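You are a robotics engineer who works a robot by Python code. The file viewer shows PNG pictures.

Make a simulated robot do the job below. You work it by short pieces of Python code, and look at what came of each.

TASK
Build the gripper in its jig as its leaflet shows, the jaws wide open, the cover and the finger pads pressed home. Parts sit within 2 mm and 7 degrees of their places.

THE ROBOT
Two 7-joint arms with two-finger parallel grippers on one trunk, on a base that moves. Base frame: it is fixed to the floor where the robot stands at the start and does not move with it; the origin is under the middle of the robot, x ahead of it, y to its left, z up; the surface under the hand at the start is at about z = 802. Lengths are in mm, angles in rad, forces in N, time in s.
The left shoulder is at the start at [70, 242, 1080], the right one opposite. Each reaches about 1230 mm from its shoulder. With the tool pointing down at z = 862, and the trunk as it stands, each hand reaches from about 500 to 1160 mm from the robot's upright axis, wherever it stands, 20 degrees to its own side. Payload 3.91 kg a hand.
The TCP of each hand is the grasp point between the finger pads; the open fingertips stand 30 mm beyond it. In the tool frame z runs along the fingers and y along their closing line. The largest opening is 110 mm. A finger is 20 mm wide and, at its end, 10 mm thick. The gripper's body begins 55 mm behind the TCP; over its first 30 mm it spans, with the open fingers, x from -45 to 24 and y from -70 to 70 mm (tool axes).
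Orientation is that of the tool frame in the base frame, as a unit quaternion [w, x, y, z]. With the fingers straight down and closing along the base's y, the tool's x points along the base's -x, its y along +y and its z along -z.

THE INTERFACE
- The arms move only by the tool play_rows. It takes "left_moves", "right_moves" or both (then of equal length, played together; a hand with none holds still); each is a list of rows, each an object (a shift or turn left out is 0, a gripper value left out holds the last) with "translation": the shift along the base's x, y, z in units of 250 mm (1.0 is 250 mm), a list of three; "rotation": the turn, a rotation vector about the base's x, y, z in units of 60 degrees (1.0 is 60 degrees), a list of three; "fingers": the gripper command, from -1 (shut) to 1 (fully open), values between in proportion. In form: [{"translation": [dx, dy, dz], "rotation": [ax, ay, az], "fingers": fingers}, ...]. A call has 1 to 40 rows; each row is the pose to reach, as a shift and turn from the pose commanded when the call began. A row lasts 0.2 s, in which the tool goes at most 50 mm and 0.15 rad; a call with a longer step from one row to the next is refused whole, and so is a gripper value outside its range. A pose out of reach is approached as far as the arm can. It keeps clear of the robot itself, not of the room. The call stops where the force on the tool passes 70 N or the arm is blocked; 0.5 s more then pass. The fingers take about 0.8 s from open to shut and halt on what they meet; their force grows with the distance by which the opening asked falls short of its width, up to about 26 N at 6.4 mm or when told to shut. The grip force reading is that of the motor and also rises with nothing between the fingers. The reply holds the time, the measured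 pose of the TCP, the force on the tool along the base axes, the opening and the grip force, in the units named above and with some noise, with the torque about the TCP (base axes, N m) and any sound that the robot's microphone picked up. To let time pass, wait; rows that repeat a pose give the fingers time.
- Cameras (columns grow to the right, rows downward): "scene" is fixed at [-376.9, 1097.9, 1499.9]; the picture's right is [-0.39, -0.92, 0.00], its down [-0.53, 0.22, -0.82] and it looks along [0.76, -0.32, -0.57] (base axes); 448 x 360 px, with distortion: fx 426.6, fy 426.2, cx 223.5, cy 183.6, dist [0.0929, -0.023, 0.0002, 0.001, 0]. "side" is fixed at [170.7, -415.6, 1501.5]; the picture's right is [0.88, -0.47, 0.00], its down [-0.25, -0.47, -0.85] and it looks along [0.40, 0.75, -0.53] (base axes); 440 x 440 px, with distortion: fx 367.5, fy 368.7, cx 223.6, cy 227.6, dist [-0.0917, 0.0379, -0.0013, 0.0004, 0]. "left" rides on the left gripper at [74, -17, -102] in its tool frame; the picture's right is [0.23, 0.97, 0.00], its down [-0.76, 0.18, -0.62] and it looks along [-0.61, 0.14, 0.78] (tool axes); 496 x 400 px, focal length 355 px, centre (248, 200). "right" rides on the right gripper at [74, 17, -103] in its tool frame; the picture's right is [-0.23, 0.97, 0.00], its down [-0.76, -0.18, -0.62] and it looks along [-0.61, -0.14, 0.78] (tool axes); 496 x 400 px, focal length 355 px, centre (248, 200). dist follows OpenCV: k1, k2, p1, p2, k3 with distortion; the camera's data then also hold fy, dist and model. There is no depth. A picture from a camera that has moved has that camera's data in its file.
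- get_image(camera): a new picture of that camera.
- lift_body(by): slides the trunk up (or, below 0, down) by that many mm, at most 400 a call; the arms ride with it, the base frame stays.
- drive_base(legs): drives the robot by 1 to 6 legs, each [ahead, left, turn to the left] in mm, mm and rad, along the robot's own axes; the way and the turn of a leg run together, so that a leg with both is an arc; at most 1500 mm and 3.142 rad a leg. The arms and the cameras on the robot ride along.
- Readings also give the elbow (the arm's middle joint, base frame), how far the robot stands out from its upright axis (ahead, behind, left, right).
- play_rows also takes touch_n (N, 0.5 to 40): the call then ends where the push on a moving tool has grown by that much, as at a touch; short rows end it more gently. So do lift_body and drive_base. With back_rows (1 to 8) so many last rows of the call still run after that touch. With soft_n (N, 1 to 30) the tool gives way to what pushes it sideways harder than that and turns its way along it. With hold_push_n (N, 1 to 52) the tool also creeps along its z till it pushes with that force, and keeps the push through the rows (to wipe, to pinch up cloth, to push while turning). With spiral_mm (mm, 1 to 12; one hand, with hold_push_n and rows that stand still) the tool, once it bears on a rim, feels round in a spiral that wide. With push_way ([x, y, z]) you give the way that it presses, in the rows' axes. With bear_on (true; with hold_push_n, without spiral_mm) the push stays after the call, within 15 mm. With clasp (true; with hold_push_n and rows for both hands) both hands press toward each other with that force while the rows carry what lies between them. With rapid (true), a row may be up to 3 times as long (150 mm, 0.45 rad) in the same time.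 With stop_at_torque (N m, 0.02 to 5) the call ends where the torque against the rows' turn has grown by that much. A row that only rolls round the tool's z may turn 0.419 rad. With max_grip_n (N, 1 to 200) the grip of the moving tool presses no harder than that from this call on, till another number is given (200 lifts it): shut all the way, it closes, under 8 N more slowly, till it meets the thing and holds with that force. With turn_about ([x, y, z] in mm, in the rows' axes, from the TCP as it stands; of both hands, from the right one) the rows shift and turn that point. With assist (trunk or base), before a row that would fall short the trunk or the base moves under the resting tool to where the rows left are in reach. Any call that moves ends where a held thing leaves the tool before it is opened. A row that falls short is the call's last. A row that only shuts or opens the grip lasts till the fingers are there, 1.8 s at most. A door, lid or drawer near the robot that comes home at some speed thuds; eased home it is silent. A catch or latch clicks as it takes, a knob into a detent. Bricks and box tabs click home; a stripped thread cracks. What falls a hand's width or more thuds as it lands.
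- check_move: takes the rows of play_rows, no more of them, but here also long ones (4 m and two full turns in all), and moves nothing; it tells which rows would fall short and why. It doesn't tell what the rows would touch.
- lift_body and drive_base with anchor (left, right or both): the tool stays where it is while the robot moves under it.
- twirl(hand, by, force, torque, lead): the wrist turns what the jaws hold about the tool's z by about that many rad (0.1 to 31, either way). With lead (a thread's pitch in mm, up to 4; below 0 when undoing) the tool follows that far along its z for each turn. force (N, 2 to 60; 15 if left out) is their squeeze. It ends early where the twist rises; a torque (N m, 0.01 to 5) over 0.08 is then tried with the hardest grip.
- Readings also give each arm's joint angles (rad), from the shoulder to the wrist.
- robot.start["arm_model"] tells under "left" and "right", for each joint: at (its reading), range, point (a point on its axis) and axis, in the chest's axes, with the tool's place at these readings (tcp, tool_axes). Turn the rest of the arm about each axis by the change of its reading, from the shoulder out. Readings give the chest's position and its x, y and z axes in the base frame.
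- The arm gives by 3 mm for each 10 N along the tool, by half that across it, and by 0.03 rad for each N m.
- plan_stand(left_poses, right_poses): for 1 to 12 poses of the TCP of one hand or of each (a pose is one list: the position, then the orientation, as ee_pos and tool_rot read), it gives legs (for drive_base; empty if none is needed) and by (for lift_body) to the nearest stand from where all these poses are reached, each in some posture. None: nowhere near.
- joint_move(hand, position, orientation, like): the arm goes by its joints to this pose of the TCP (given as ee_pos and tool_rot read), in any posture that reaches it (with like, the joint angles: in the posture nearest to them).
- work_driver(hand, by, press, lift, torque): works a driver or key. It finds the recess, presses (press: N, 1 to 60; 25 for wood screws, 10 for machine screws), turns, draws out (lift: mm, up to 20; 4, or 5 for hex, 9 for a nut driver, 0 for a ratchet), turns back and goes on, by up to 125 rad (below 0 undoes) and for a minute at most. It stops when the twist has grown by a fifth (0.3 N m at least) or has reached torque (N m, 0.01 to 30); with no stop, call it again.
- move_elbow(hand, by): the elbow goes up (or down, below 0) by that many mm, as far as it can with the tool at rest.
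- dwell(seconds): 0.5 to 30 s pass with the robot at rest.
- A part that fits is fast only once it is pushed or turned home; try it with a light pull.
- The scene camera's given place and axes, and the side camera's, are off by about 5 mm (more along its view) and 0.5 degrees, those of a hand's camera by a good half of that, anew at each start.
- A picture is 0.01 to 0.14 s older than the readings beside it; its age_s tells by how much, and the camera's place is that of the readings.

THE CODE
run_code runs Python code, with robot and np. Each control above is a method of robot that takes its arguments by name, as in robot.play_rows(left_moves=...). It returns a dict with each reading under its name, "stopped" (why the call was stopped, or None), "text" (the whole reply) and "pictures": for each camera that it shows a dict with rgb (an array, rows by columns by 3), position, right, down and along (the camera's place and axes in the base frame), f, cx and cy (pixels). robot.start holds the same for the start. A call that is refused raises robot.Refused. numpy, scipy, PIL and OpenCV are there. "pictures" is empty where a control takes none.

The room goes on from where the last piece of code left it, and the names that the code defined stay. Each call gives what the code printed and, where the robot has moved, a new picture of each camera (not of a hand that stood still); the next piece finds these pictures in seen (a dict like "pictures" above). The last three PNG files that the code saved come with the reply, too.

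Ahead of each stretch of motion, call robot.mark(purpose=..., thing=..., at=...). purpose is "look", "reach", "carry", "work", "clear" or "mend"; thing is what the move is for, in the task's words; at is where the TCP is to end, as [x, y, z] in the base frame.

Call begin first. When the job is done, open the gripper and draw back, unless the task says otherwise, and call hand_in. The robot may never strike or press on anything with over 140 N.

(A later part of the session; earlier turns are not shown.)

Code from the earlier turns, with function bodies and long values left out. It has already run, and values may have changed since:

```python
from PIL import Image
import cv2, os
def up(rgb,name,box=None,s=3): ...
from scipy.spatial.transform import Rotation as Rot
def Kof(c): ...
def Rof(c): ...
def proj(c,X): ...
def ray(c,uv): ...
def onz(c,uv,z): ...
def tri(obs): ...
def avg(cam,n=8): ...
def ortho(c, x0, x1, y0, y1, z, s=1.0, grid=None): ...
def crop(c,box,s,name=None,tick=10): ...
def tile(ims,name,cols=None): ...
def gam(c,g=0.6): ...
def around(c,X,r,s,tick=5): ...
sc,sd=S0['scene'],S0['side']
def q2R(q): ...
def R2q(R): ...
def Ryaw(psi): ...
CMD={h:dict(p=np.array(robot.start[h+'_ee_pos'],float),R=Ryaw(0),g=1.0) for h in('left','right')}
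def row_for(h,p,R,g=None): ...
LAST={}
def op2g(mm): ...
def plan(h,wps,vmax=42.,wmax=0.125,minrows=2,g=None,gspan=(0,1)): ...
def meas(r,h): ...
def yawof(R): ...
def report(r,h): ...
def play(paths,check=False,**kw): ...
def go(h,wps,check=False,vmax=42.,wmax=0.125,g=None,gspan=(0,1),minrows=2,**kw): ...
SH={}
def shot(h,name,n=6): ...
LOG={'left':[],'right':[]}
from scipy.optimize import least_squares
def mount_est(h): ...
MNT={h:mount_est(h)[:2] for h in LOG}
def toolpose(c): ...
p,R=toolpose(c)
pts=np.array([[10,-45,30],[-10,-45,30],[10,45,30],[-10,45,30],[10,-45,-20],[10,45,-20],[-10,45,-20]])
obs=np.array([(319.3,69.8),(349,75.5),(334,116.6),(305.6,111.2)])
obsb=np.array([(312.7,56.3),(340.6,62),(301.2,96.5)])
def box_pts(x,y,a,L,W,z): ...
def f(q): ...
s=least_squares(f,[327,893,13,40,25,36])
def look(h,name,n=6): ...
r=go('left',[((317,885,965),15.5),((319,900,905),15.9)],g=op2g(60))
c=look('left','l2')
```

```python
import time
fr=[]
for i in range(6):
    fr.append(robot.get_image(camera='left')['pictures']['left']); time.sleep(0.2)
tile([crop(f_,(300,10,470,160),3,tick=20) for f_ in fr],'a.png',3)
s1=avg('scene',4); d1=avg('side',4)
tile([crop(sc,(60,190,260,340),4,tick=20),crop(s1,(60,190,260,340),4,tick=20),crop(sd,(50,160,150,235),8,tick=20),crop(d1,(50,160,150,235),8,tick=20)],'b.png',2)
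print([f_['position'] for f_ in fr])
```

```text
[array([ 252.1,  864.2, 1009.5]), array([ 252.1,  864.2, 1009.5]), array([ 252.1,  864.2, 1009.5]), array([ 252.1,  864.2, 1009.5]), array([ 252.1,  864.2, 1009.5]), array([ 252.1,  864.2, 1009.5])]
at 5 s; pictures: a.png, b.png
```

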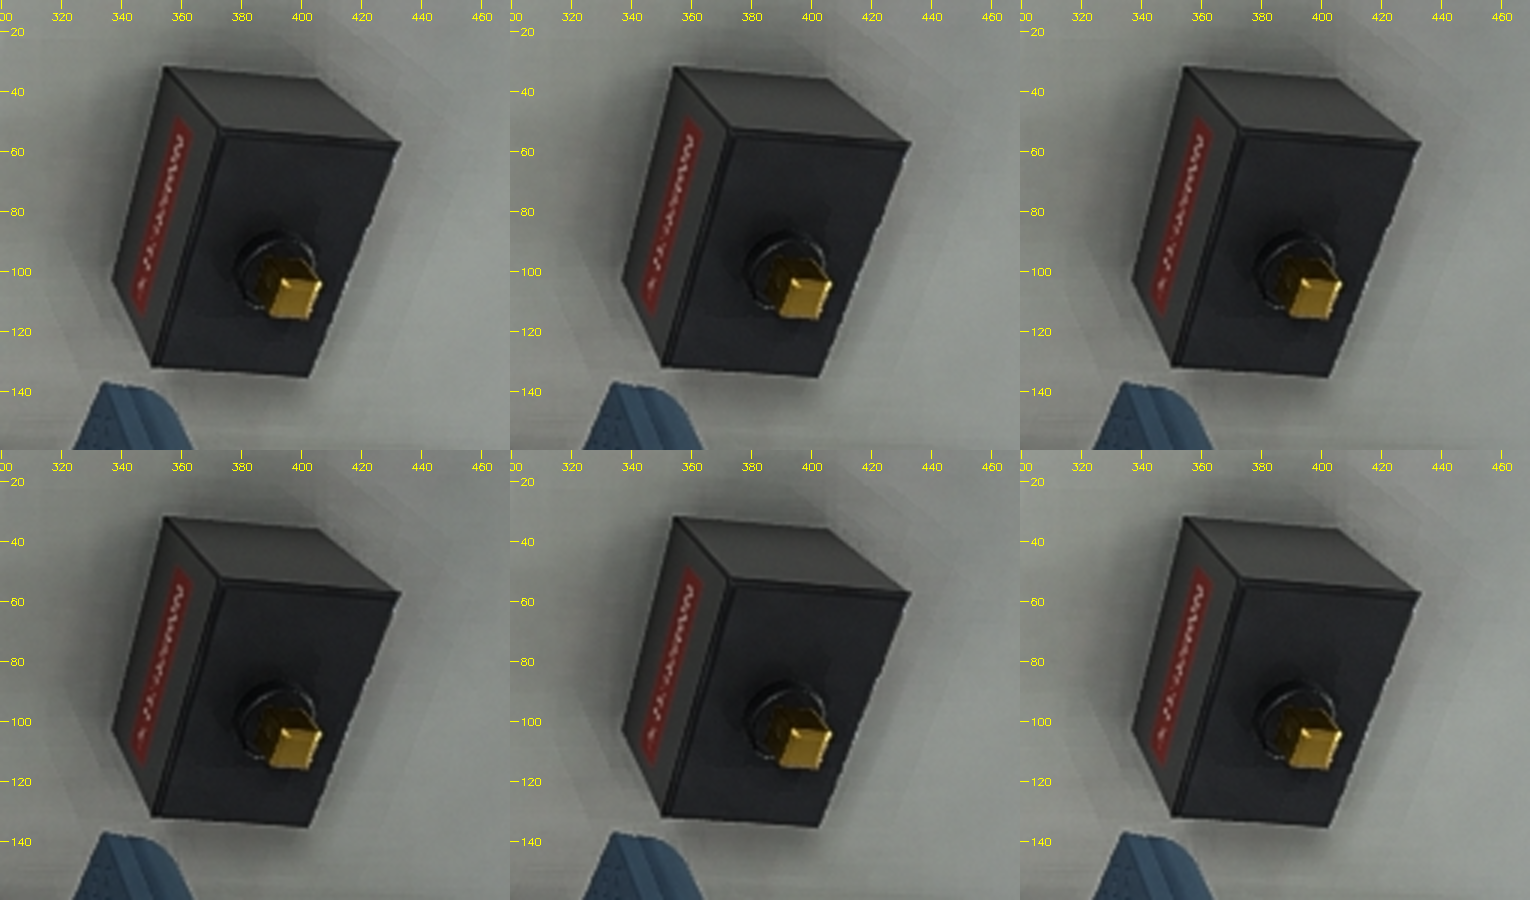

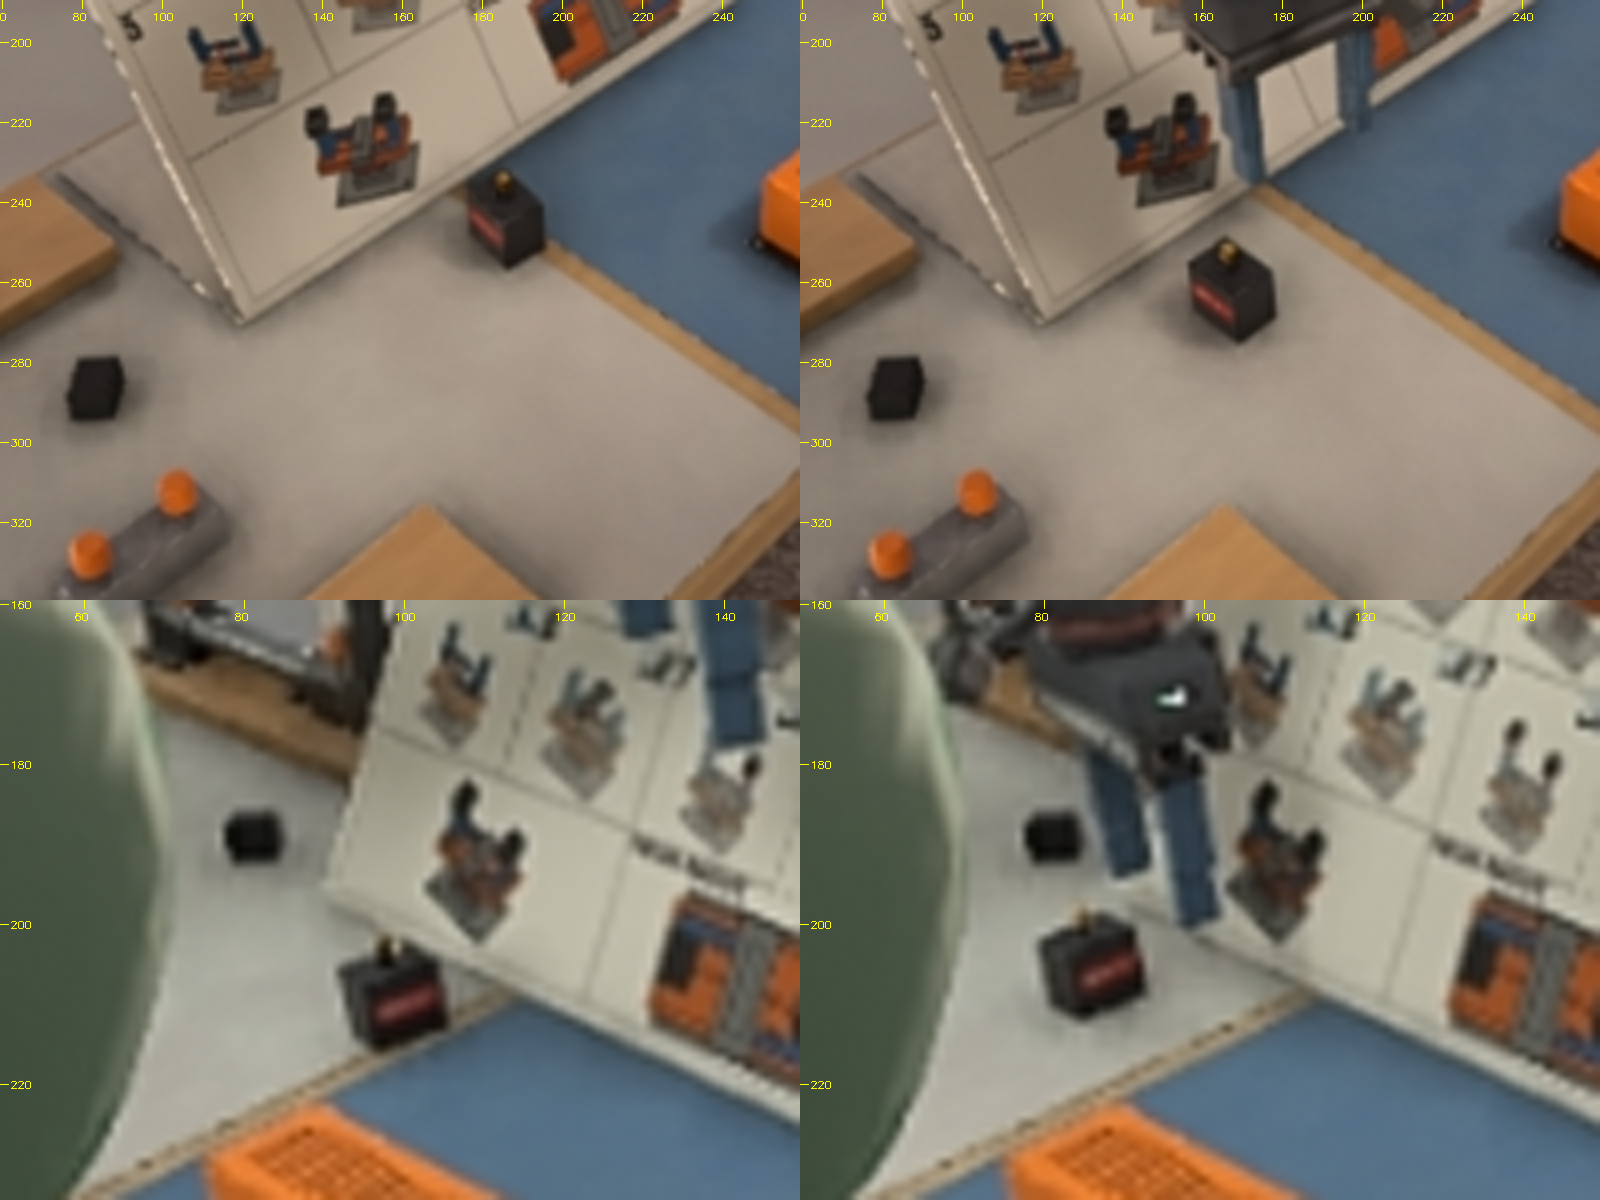

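```python
c=shot('left','l2'); c['open']=60.1
crop(gam(c),(325,20,445,145),9,'a.png',5)
L0=SH['l0']
tile([crop(gam(L0),(85,75,135,145),10,tick=5),crop(gam(L0),(365,140,415,210),10,tick=5),crop(gam(c),(150,90,200,160),10,tick=5),crop(gam(c),(310,125,360,195),10,tick=5),crop(gam(SH['r0']),(80,140,130,210),10,tick=5),crop(gam(SH['r0']),(365,80,415,150),10,tick=5)],'b.png',3)
```

```text
at 5 s; pictures: a.png, b.png
```

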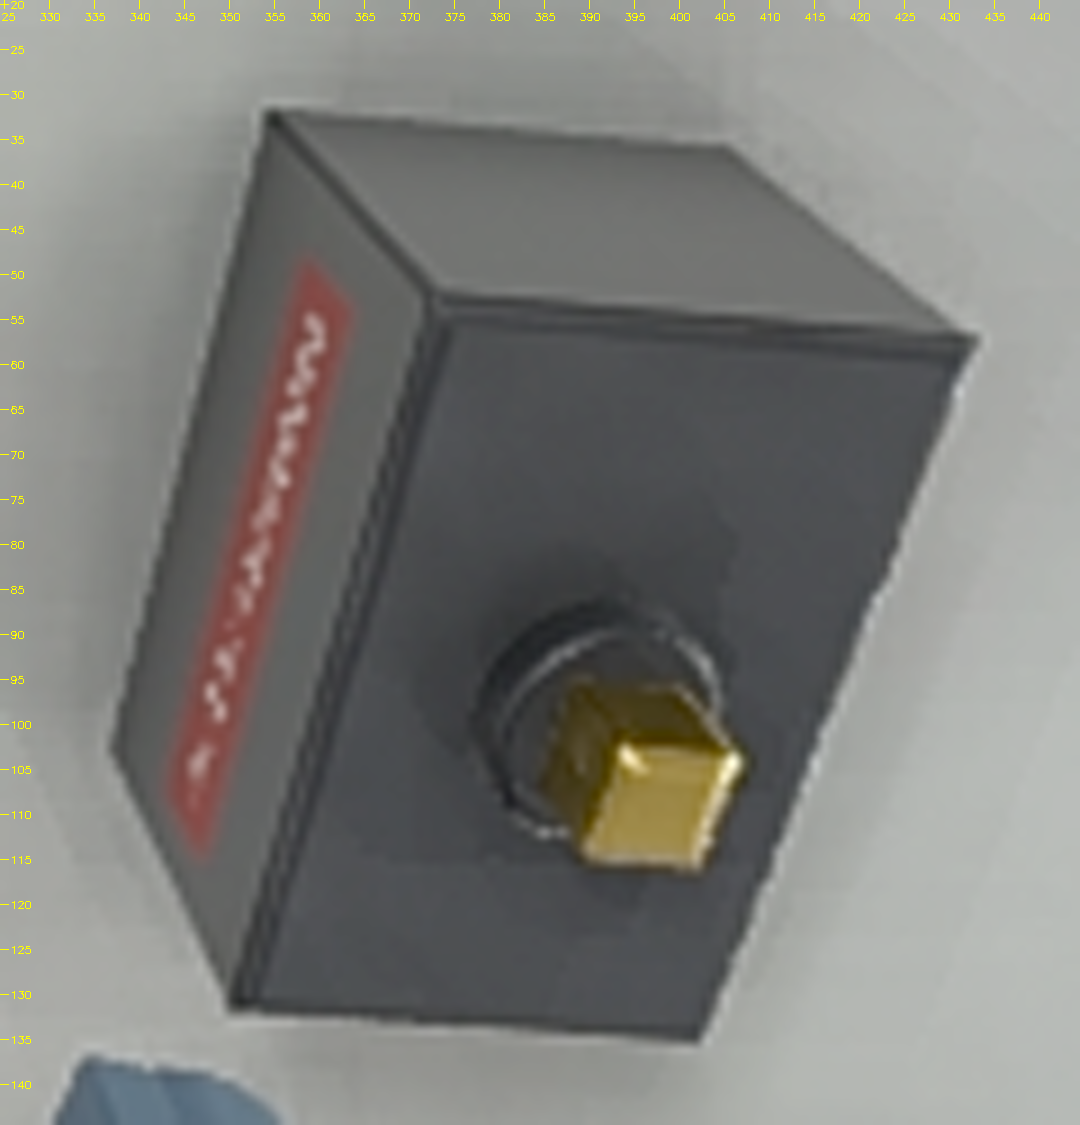

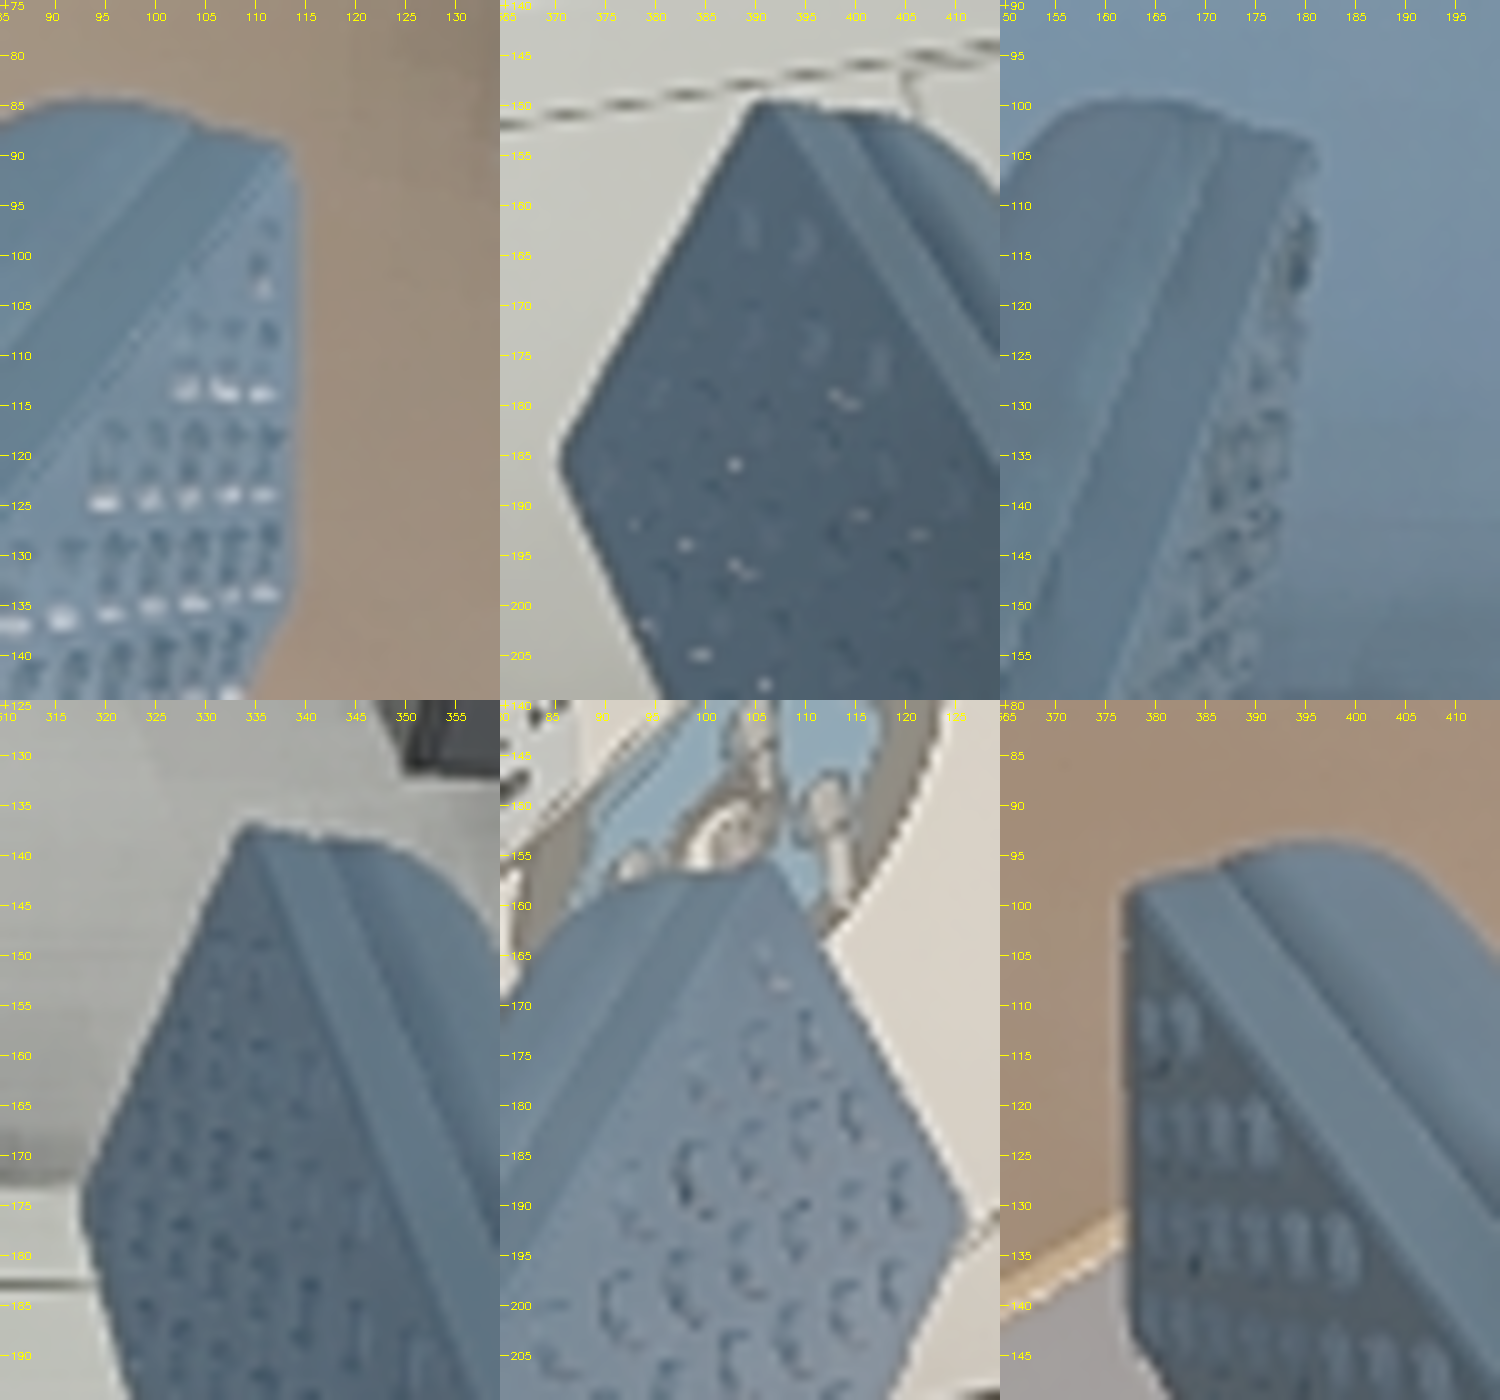

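```python
DEL={'left':np.zeros(6),'right':np.zeros(6)}   # shift (tool axes, mm), turn (camera axes, deg)
def true_cam(c,d=None):
    d=DEL[c['hand']] if d is None else d
    p,Rt=toolpose(c)
    Rc=Rot.from_matrix(Rof(c).T).as_matrix()@Rot.from_rotvec(np.radians(d[3:])).as_matrix()
    o=dict(c); o['position']=c['position']+Rt@d[:3]; o['right'],o['down'],o['along']=Rc.T
    return o
def tproj(c,X,d=None):
    p,Rt=toolpose(c); return proj(true_cam(c,d),p+np.atleast_2d(X)@Rt.T)
MNT['left']=mount_est('left')[:2]
MNT['right']=(np.array([73.3,16.8,-103.8]),MNT['right'][1])
FO={'left':[('l0',1,-55,(114.2,88.7)),('l0',-1,-55,(114.2,134)),('l0',1,55,(390,149.3)),('l0',-1,55,(370,186)),
 ('l1',1,-45,(141,94.7)),('l1',-1,-45,(139.5,138)),('l1',1,45,(368.3,144.3)),('l1',-1,45,(349.3,181)),
 ('l2',1,-30,(181.3,103.3)),('l2',1,30,(333.5,136.5)),('l2',-1,30,(317.2,175.3))],
 'right':[('r0',1,-55,(106.3,155.3)),('r0',-1,-55,(126.2,192)),('r0',1,55,(376.7,98.2)),('r0',-1,55,(377,143))]}
obs2=np.array([(372,52.5),(433.5,56.6),(402.5,135.5),(349.8,132)]); obs2b=np.array([(354,31.3),(405.6,35.6),(336.6,103)])
def f(q):
    dl,dr=q[:6],q[6:12]; zt,hw,dy=q[12:15]; L,W,H=q[15:18]; res=[]
    for h,d in(('left',dl),('right',dr)):
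        for n,sx,y,uv in FO[h]: res+=list((tproj(SH[n],[sx*hw,y+np.sign(y)*dy,zt],d)[0]-uv)/0.5)
        res+=list(d[:3]/3)+list(d[3:]/.3)
    res+=[(zt-30)/3,(hw-10)/1,dy/1]
    for n,k,o,ob in(('l1',18,obs,obsb),('l2',21,obs2,obs2b)):
        cc=true_cam(SH[n],dl)
        res+=list((proj(cc,box_pts(*q[k:k+3],L,W,802+H-0.5))-o).ravel()/.4)+list((proj(cc,box_pts(*q[k:k+3],L,W,802)[[0,1,3]])-ob).ravel()/.4)
    return np.array(res)
s=least_squares(f,np.r_[np.zeros(12),30,10,0,40,28,37,318,902,16,290,955,20]); print(s.x); print(s.fun)
print(np.sqrt(np.diag(np.linalg.inv(s.jac.T@s.jac))))
```

```text
[ -3.06  -2.13   4.14  -0.08  -0.09  -0.29  -0.6    3.5    2.95   0.17   0.1   -0.09  28.96   9.69   0.96  39.98  27.99  37.17 321.29 898.72  16.19 283.32
 955.35  24.95]
[-0.19 -0.49 -0.14 -0.07  0.52 -0.42 -0.33 -0.75  0.86 -0.49 -0.54  2.08 -0.59 -0.2  -0.48  0.85  0.1  -0.16  0.61  0.39 -0.01 -0.62 -1.02 -0.71  1.38 -0.26
 -0.3  -0.98  0.03  1.09 -0.2  -1.09  0.1   0.73  0.13 -0.91 -0.2   1.17  0.98  0.56  0.33 -0.29 -0.35 -0.31  0.96 -1.84 -1.04  0.65 -0.14  0.05  0.89 -0.37
  1.32  0.48  0.04  1.14 -0.04  0.02 -0.76  0.65 -0.72 -1.28  0.89  0.41  0.07  0.39 -0.26 -0.27  0.26 -0.09 -0.12  0.32 -0.39]
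[0.57 0.59 1.51 0.2  0.19 0.08 0.75 0.82 1.52 0.28 0.27 0.11 1.58 0.08 0.27 0.31 0.24 0.44 0.83 0.98 0.36 0.45 0.74 0.23]
at 5 s; pictures: none, as the robot has not moved
```

```python
DEL['left']=s.x[:6].copy(); DEL['right']=s.x[6:12].copy()
robot.mark(purpose='reach',thing='servo',at=[284,955.6,853])
r=go('left',[((289,947,899),23.5),((284,955.6,880),25),((284,955.6,852.5),25)],vmax=28,g=op2g(50),gspan=(.4,1))
c=look('left','l3',4); c['open']=r['left_opening']
print(toolpose(c)[0])
def overlay(c,segs,box,s,name=None,g=0.6,col=(0,255,0),pts=None,tick=10):
    im=crop(gam(c,g),box,s,tick=tick); x0,y0=max(int(box[0]),0),max(int(box[1]),0)
    T=lambda uv:tuple(np.round(((uv-[x0,y0]+.5)*s-.5)*16).astype(int))
    for a,b in segs:
        u=proj(c,[a,b]); cv2.line(im,T(u[0]),T(u[1]),col,1,cv2.LINE_AA,4)
    if pts is not None:
        for u in pts: cv2.circle(im,T(np.array(u)),24,(255,0,0),-1,cv2.LINE_AA,4)
    if name: Image.fromarray(im).save(name)
    return im
def loop(P_): return [(P_[i],P_[(i+1)%len(P_)]) for i in range(len(P_))]
def box_segs(x,y,a,L,W,z0,z1):
    b=box_pts(x,y,a,L,W,z0);t=box_pts(x,y,a,L,W,z1)
    return loop(b)+loop(t)+list(zip(b,t))
overlay(true_cam(c),box_segs(283.32,955.35,24.95,40,28,802,839),(150,40,370,240),6,'a.png');
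```

```text
left t 6.2 pos [283.1 954.7 853.3] yaw 25.18 tilt [ 0.05 -0.22] F [0.2, 0.3, -0.1] T [-0.02, 0.02, -0.02] open 50.3 grip 0.1 stopped None
   > left joints allow a turn about the tool's z of: [2.967, -3.491]
[283.77 953.23 852.71]
at 6 s; pictures: scene, left, side, a.png
```

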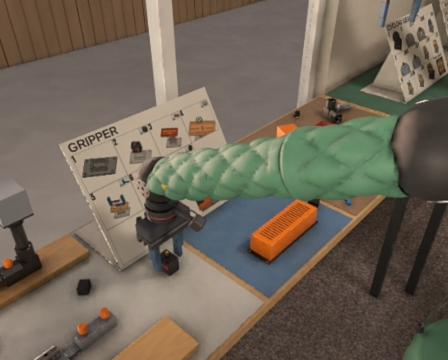

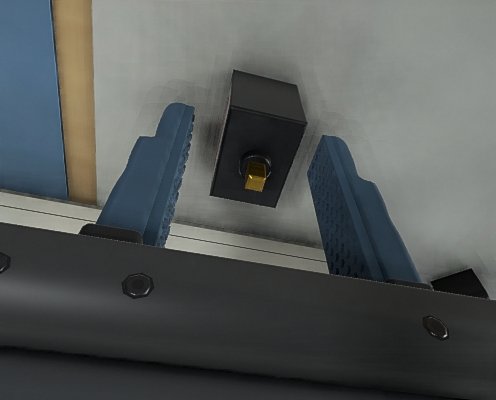

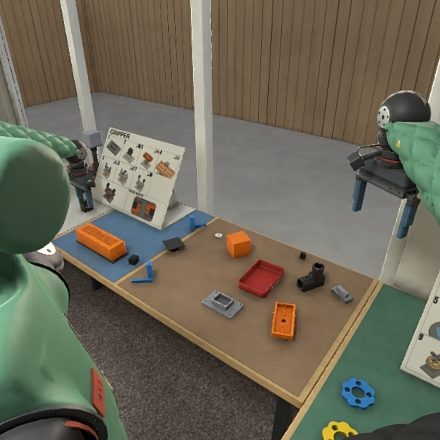

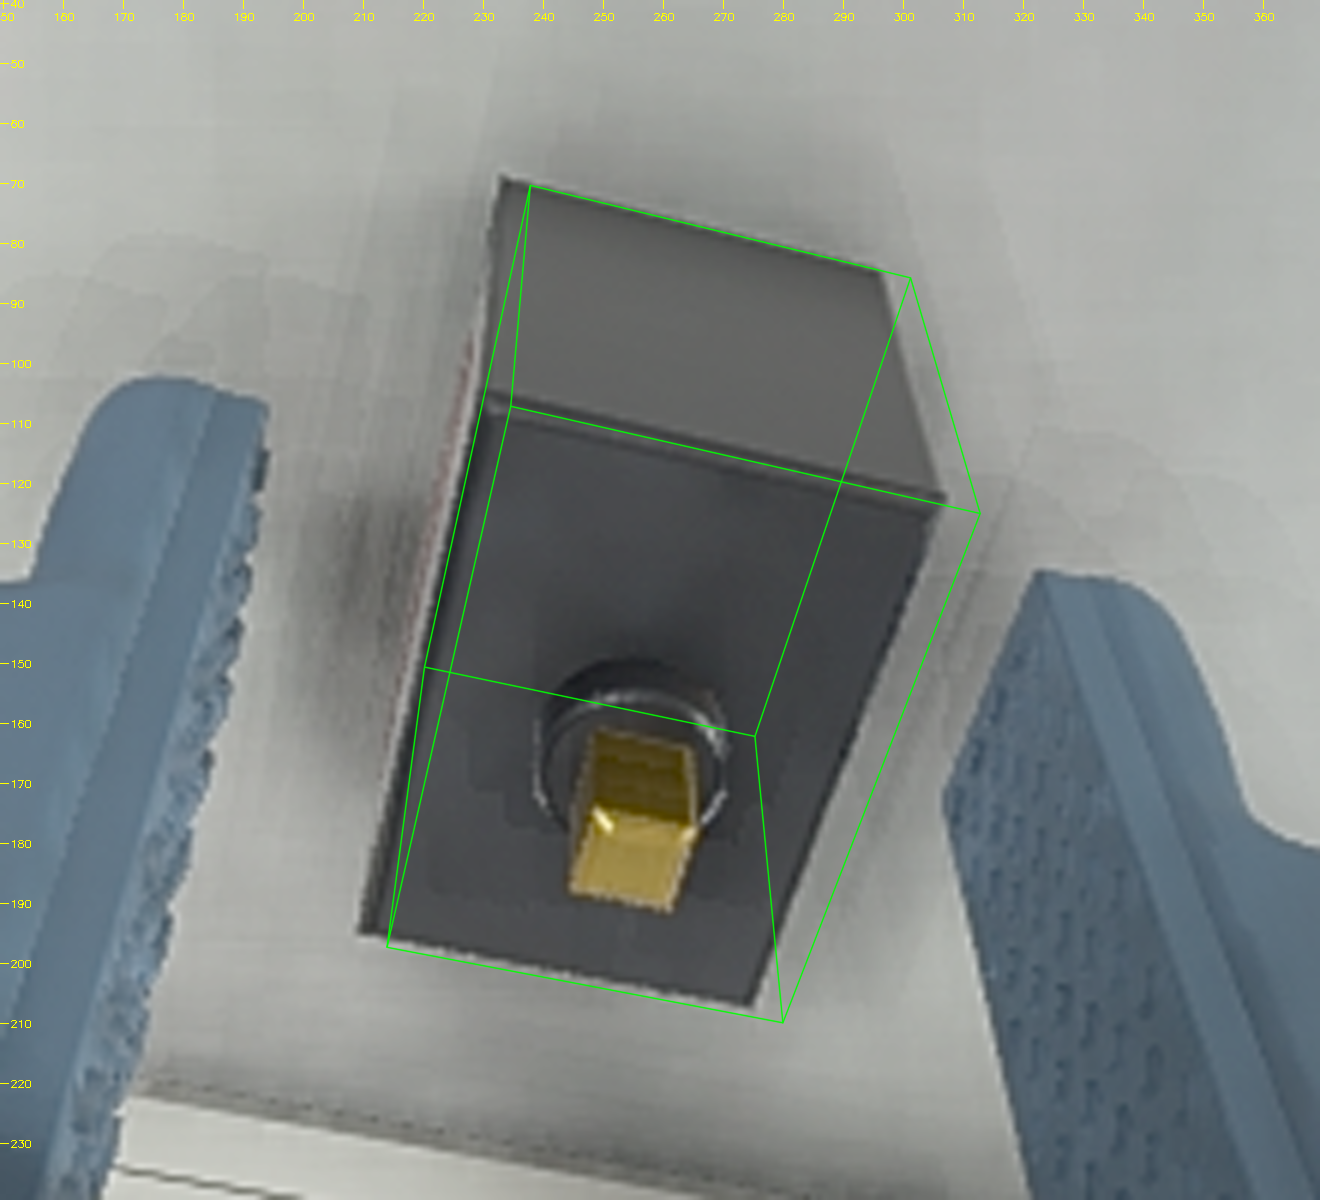

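```python
for c_,p_,R_ in LOG['left']: print(c_['possd'],toolpose(c_)[0],p_, yawof(toolpose(c_)[1]),yawof(R_))
print(toolpose(dict(seen['left'],hand='left'))[0])
def grip(h,g,n=1,**kw):
    c=CMD[h]
    return play({h:[(c['p'],c['R'],g)]*n},**kw)
r=grip('left',-1)
c=look('left','l4',4); c['open']=r['left_opening']
print(toolpose(c)[0],c['possd'])
overlay(true_cam(c),box_segs(283.32,955.35,24.95,40,28,802,839),(150,40,370,240),6,'a.png');
```

```text
[0. 0. 0.] [ 418.22  618.01 1095.85] [ 417.6  617.7 1096.3] 0.11917695989926669 0.11447692961329094
[0. 0. 0.] [ 303.47  814.49 1050.71] [ 304.2  814.8 1050.8] 13.597458927161044 13.553748183044128
[0.05 0.07 0.07] [318.1  899.57 905.74] [317.9 899.7 905.2] 15.822753507295454 15.87121105780565
[0. 0. 0.] [283.77 953.23 852.71] [283.1 954.7 853.3] 25.168132747791315 25.181803719532876
[283.77 953.23 852.71]
left t 7.2 pos [283.4 954.9 853.4] yaw 25.18 tilt [ 0.02 -0.11] F [0.4, 0.1, 1.2] T [-0.02, 0.03, 0.02] open 27.3 grip 26.2 stopped None
   > left joints allow a turn about the tool's z of: [2.967, -3.491]
[282.64 954.83 853.1 ] [0. 0. 0.]
at 7 s; pictures: scene, left, side, a.png
```

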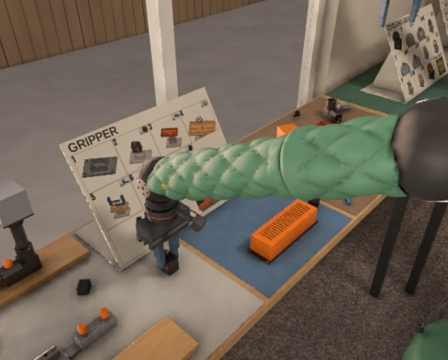

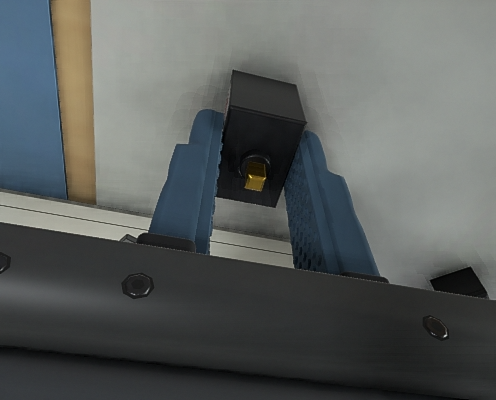

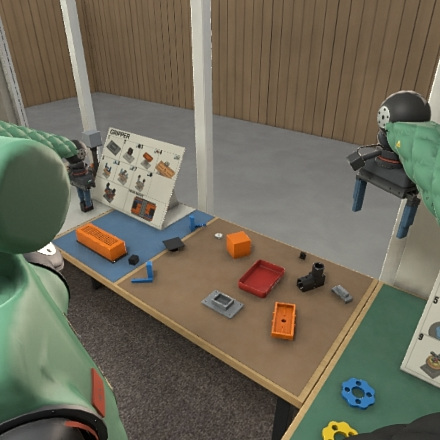

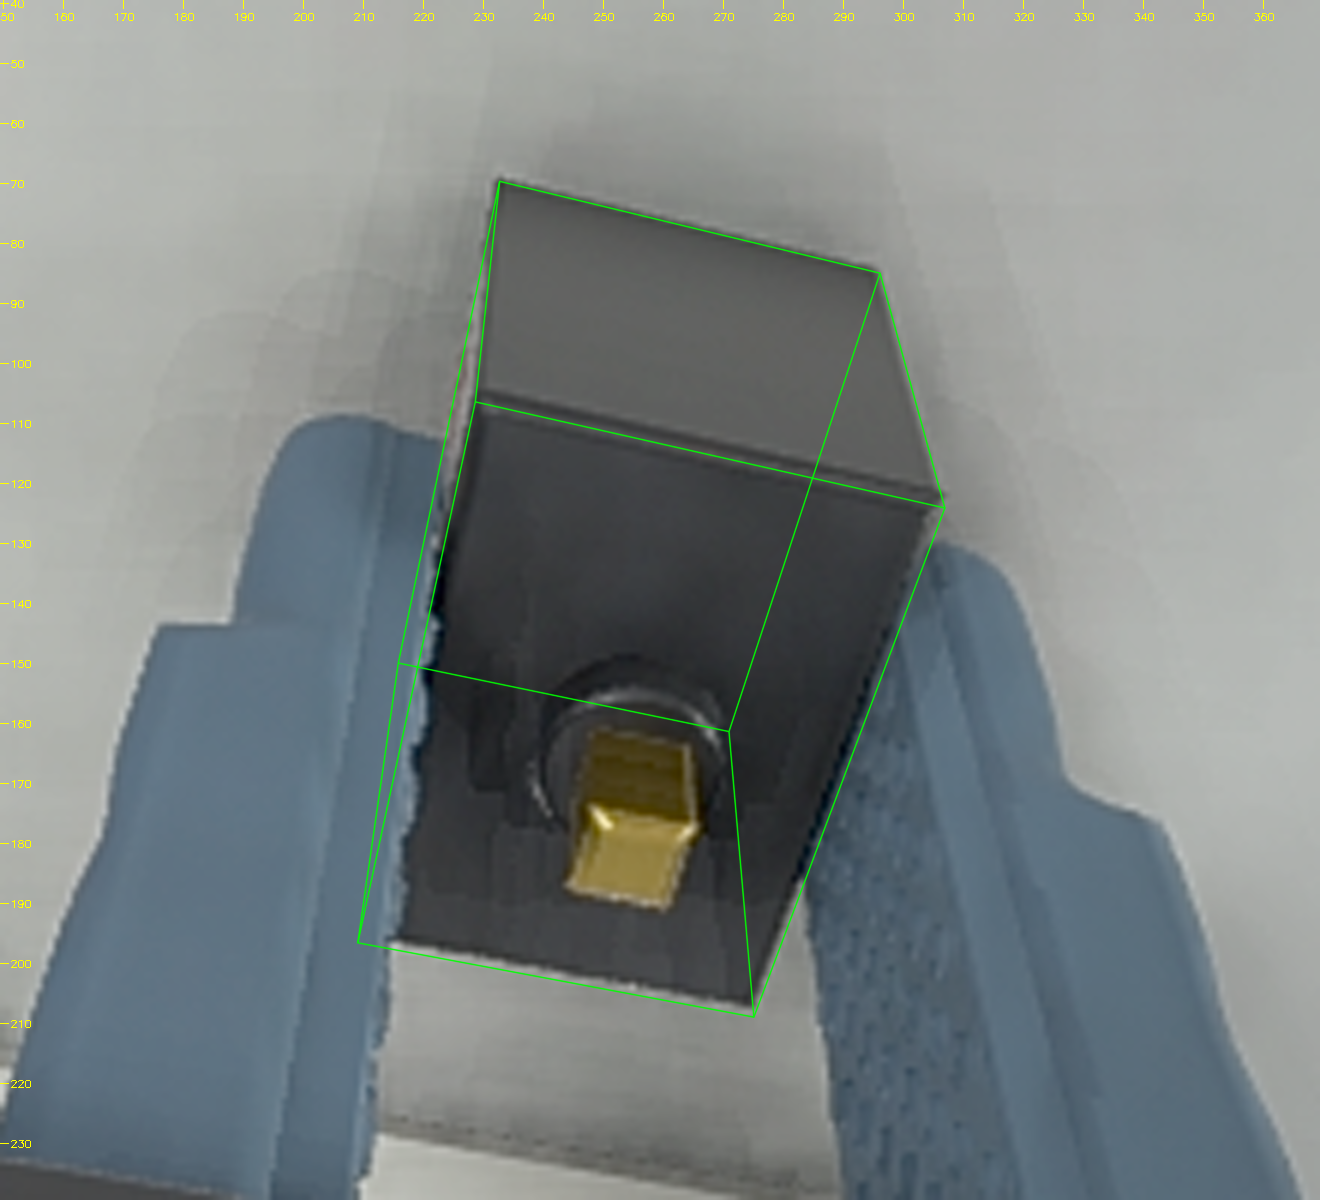

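```python
def virt(h,p,psi):
    t,Rm=MNT[h]; R=Ryaw(psi) if np.isscalar(psi) else psi
    Rc=R@Rm
    c=dict(position=np.asarray(p,float)+R@t,right=Rc[:,0],down=Rc[:,1],along=Rc[:,2],f=355.,cx=248.,cy=200.,hand=h)
    return true_cam(c)
for p,psi in (((440,380,950),-30),((460,330,950),-35),((470,300,940),-40),((450,280,940),-55),((455,250,935),-66)):
    print(p,psi,proj(virt('left',p,psi),box_pts(511,237,113.6,95,62,806)).round().tolist(),proj(virt('left',p,psi),box_pts(511,237,113.6,50,38,820)).round().tolist())
go('left',[((286,950,900),24),((350,700,960),-5),((450,280,940),-55),((511,237,890),-66.4),((511,237,856),-66.4)],check=True)
```

```text
(440, 380, 950) -30 [[112.0, 233.0], [53.0, 194.0], [120.0, 130.0], [180.0, 181.0]] [[111.0, 225.0], [73.0, 199.0], [110.0, 166.0], [148.0, 196.0]]
(460, 330, 950) -35 [[164.0, 212.0], [103.0, 172.0], [173.0, 94.0], [236.0, 147.0]] [[165.0, 201.0], [126.0, 175.0], [164.0, 134.0], [204.0, 165.0]]
(470, 300, 940) -40 [[200.0, 206.0], [135.0, 167.0], [205.0, 74.0], [275.0, 128.0]] [[201.0, 193.0], [159.0, 166.0], [198.0, 118.0], [242.0, 150.0]]
(450, 280, 940) -55 [[271.0, 214.0], [204.0, 190.0], [253.0, 88.0], [331.0, 123.0]] [[271.0, 201.0], [227.0, 185.0], [255.0, 132.0], [303.0, 152.0]]
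(455, 250, 935) -66 [[321.0, 187.0], [246.0, 172.0], [282.0, 47.0], [375.0, 72.0]] [[320.0, 172.0], [269.0, 161.0], [291.0, 95.0], [347.0, 109.0]]
left hand would fall short: row 15, 16, 17, 18, 19, 20 (row 15: joint 4 at its end (1 is at the shoulder); short by 25.0 mm and 0.052 rad; another posture of the arm reaches the last pose; with assist the robot looks for a place from which the rows are in reach)
at 7 s; pictures: scene, side
```

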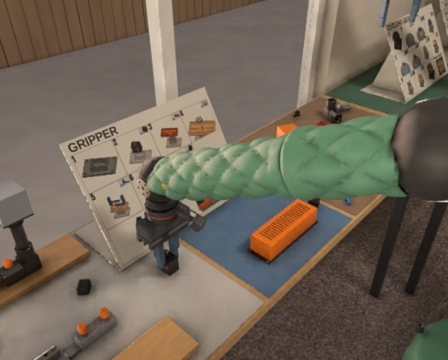

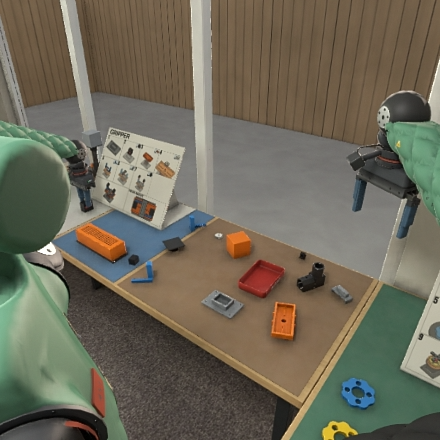

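```python
AM=robot.start['arm_model']
def fk(h,q):
    m=AM[h]; T=np.eye(4); pts=[]
    for i in range(7):
        a=np.array(m['axis'][i]);a/=np.linalg.norm(a); p=np.array(m['point'][i])
        pts.append(T[:3,:3]@p+T[:3,3])
        Ri=Rot.from_rotvec(a*(q[i]-m['at'][i])).as_matrix(); Ti=np.eye(4); Ti[:3,:3]=Ri; Ti[:3,3]=p-Ri@p
        T=T@Ti
    return T[:3,:3]@np.array(m['tcp'])+T[:3,3],T[:3,:3]@np.array(m['tool_axes']).T,np.array(pts)
for j4 in (0.04,0.5,1,2,2.2,2.4,2.513):
    q=list(AM['left']['at']);q[3]=j4
    pts=fk('left',q)[2]; print(j4,np.linalg.norm(pts[5]-pts[1]))
print(LAST['r']['left_joint angles'],LAST['r']['left_elbow'],LAST['r']['chest position'],LAST['r']['trunk travel left (down, up)'])
def pose(p,psi): return list(map(float,p))+[float(x) for x in R2q(Ryaw(psi))]
LP=[pose((511,237,856),-66),pose((511,237,990),24),pose((650,538,834),20),pose((365,420,865),68),pose((365,420,960),68),pose((600,622,865),100),pose((350,530,836),20),pose((350,530,950),20),pose((295,1135,836),40),pose((470,300,940),-40)]
RP=[pose((619,98,838),48),pose((511,237,870),114),pose((511,237,950),114),pose((822,103,845),88),pose((511,237,890),24)]
r=robot.plan_stand(left_poses=LP,right_poses=RP); print(r)
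```

```text
0.04 1041.2264021679239
0.5 1026.028817561352
1 948.4232788372391
2 625.2998664571451
2.2 539.114837636818
2.4 447.66578529368917
2.513 394.0453680635287
[0.801, 2.138, -1.34, 1.714, 1.925, -1.089, -0.023] [-113.5, 715.8, 1268.3] [5.7, 4.2, 1080.2] [-525.0, 415.0]
{'stopped': None, 'text': 'legs: [[-75.0, 150.0, 0.0], [0.0, 0.0, 0.262]]\nby: 0.0', 'legs': [[-75.0, 150.0, 0.0], [0.0, 0.0, 0.262]], 'by': 0.0, 'pictures': {}}
at 7 s; pictures: scene, side
```

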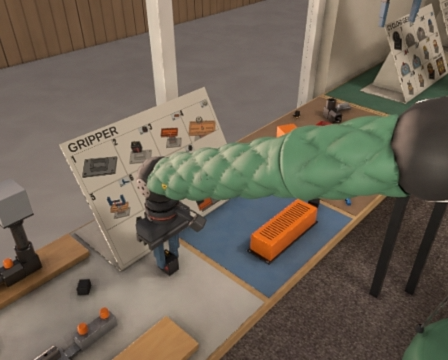

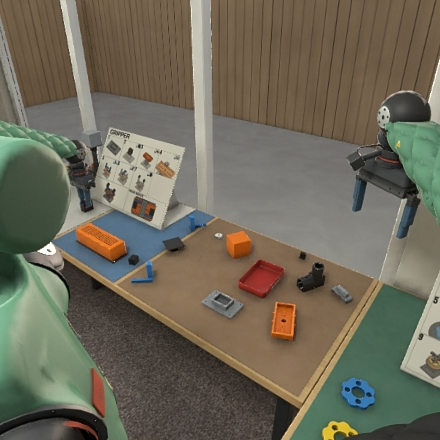

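```python
robot.mark(purpose='carry',thing='servo',at=[511,237,857])
r=robot.lift_body(by=320,anchor='right'); LAST['r']=r
print(r['text'])
```

```text
clock: 12.7
left_ee_pos: [284.0, 955.1, 1173.4]
left_tool_rot: [0.0, -0.218, 0.976, -0.001]
left_contact_force: [-0.7, 0.3, -1.2]
left_ft_torque: [-0.01, -0.02, -0.01]
left_opening: 27.3
left_finger_force: 26.0
left_joint angles: [0.805, 2.142, -1.342, 1.719, 1.923, -1.089, -0.021]
left_elbow: [-112.4, 716.1, 1584.8]
right_ee_pos: [753.1, 8.7, 1142.9]
right_tool_rot: [-0.001, 0.0, 1.0, -0.001]
right_contact_force: [0.3, -0.3, -0.4]
right_ft_torque: [-0.04, -0.01, 0.01]
right_opening: 109.9
right_finger_force: 0.0
right_joint angles: [1.309, 0.471, -1.354, 1.758, -1.787, 1.702, -1.895]
right_elbow: [553.4, -456.4, 1281.6]
trunk travel left (down, up): [-845.0, 95.0]
robot x, y, heading: [3.9, 1.3, 0.003]
stands out: [809.0, 270.0, 1018.0, 533.0]
chest position: [9.0, 5.7, 1398.9]
chest axes: [[1.0, 0.0, -0.0061], [0.0, 1.0, -0.0046], [0.0061, 0.0046, 1.0]]
at 13 s; pictures: scene, left, side
```

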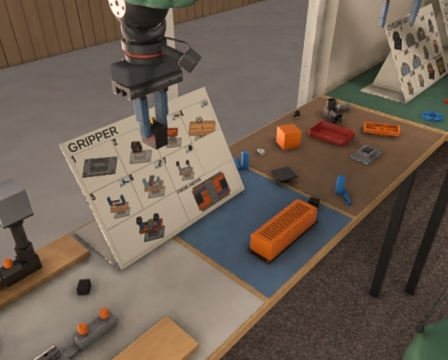

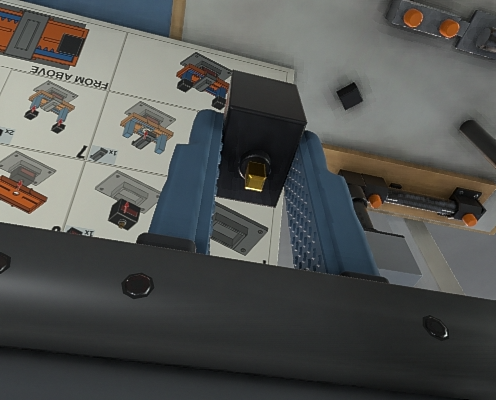

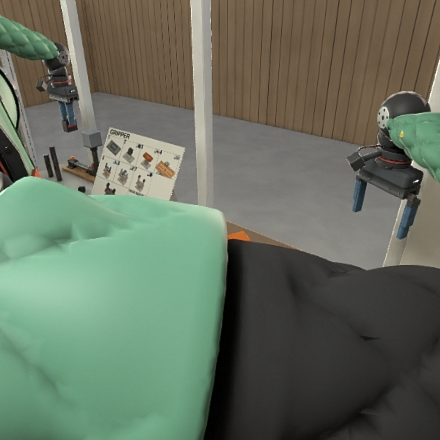

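```python
CMD['left']['p']=CMD['left']['p']+[0,0,320]
c=look('left','l5',6); c['open']=27.3
Image.fromarray(crop(c,(0,0,300,260),5,tick=0)[::-1,::-1]).save('a.png')
crop(gam(c,.45),(325,70,375,120),16,'b.png',5)
for p,psi in (((500,400,960),-15),((520,360,960),-20),((540,330,950),-30),((560,300,940),-45),((560,290,940),-55),((510,330,1000),-15)):
    print(p,psi,proj(virt('left',p,psi),box_pts(511,237,113.6,95,62,806)).round().tolist(),proj(virt('left',p,psi),box_pts(511,237,113.6,50,38,820)).round().tolist())
go('left',[((430,620,1060),0),((540,330,950),-30),((511,237,890),-66.4),((511,237,856),-66.4)],check=True)
```

```text
(500, 400, 960) -15 [[11.0, 135.0], [-60.0, 63.0], [41.0, -3.0], [106.0, 85.0]] [[10.0, 119.0], [-35.0, 72.0], [19.0, 38.0], [62.0, 90.0]]
(520, 360, 960) -20 [[63.0, 125.0], [-8.0, 55.0], [91.0, -27.0], [157.0, 63.0]] [[63.0, 107.0], [18.0, 60.0], [72.0, 18.0], [115.0, 71.0]]
(540, 330, 950) -30 [[102.0, 128.0], [25.0, 65.0], [110.0, -46.0], [189.0, 43.0]] [[100.0, 106.0], [50.0, 63.0], [96.0, 6.0], [147.0, 58.0]]
(560, 300, 940) -45 [[141.0, 128.0], [54.0, 80.0], [106.0, -67.0], [207.0, 8.0]] [[133.0, 103.0], [75.0, 69.0], [104.0, -7.0], [167.0, 35.0]]
(560, 290, 940) -55 [[165.0, 136.0], [79.0, 103.0], [104.0, -49.0], [212.0, 5.0]] [[154.0, 112.0], [95.0, 89.0], [111.0, 9.0], [177.0, 40.0]]
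(510, 330, 1000) -15 [[110.0, 100.0], [58.0, 30.0], [161.0, -33.0], [206.0, 51.0]] [[117.0, 83.0], [85.0, 37.0], [140.0, 4.0], [170.0, 55.0]]
every row is in reach
at 13 s; pictures: scene, side, a.png, b.png
```

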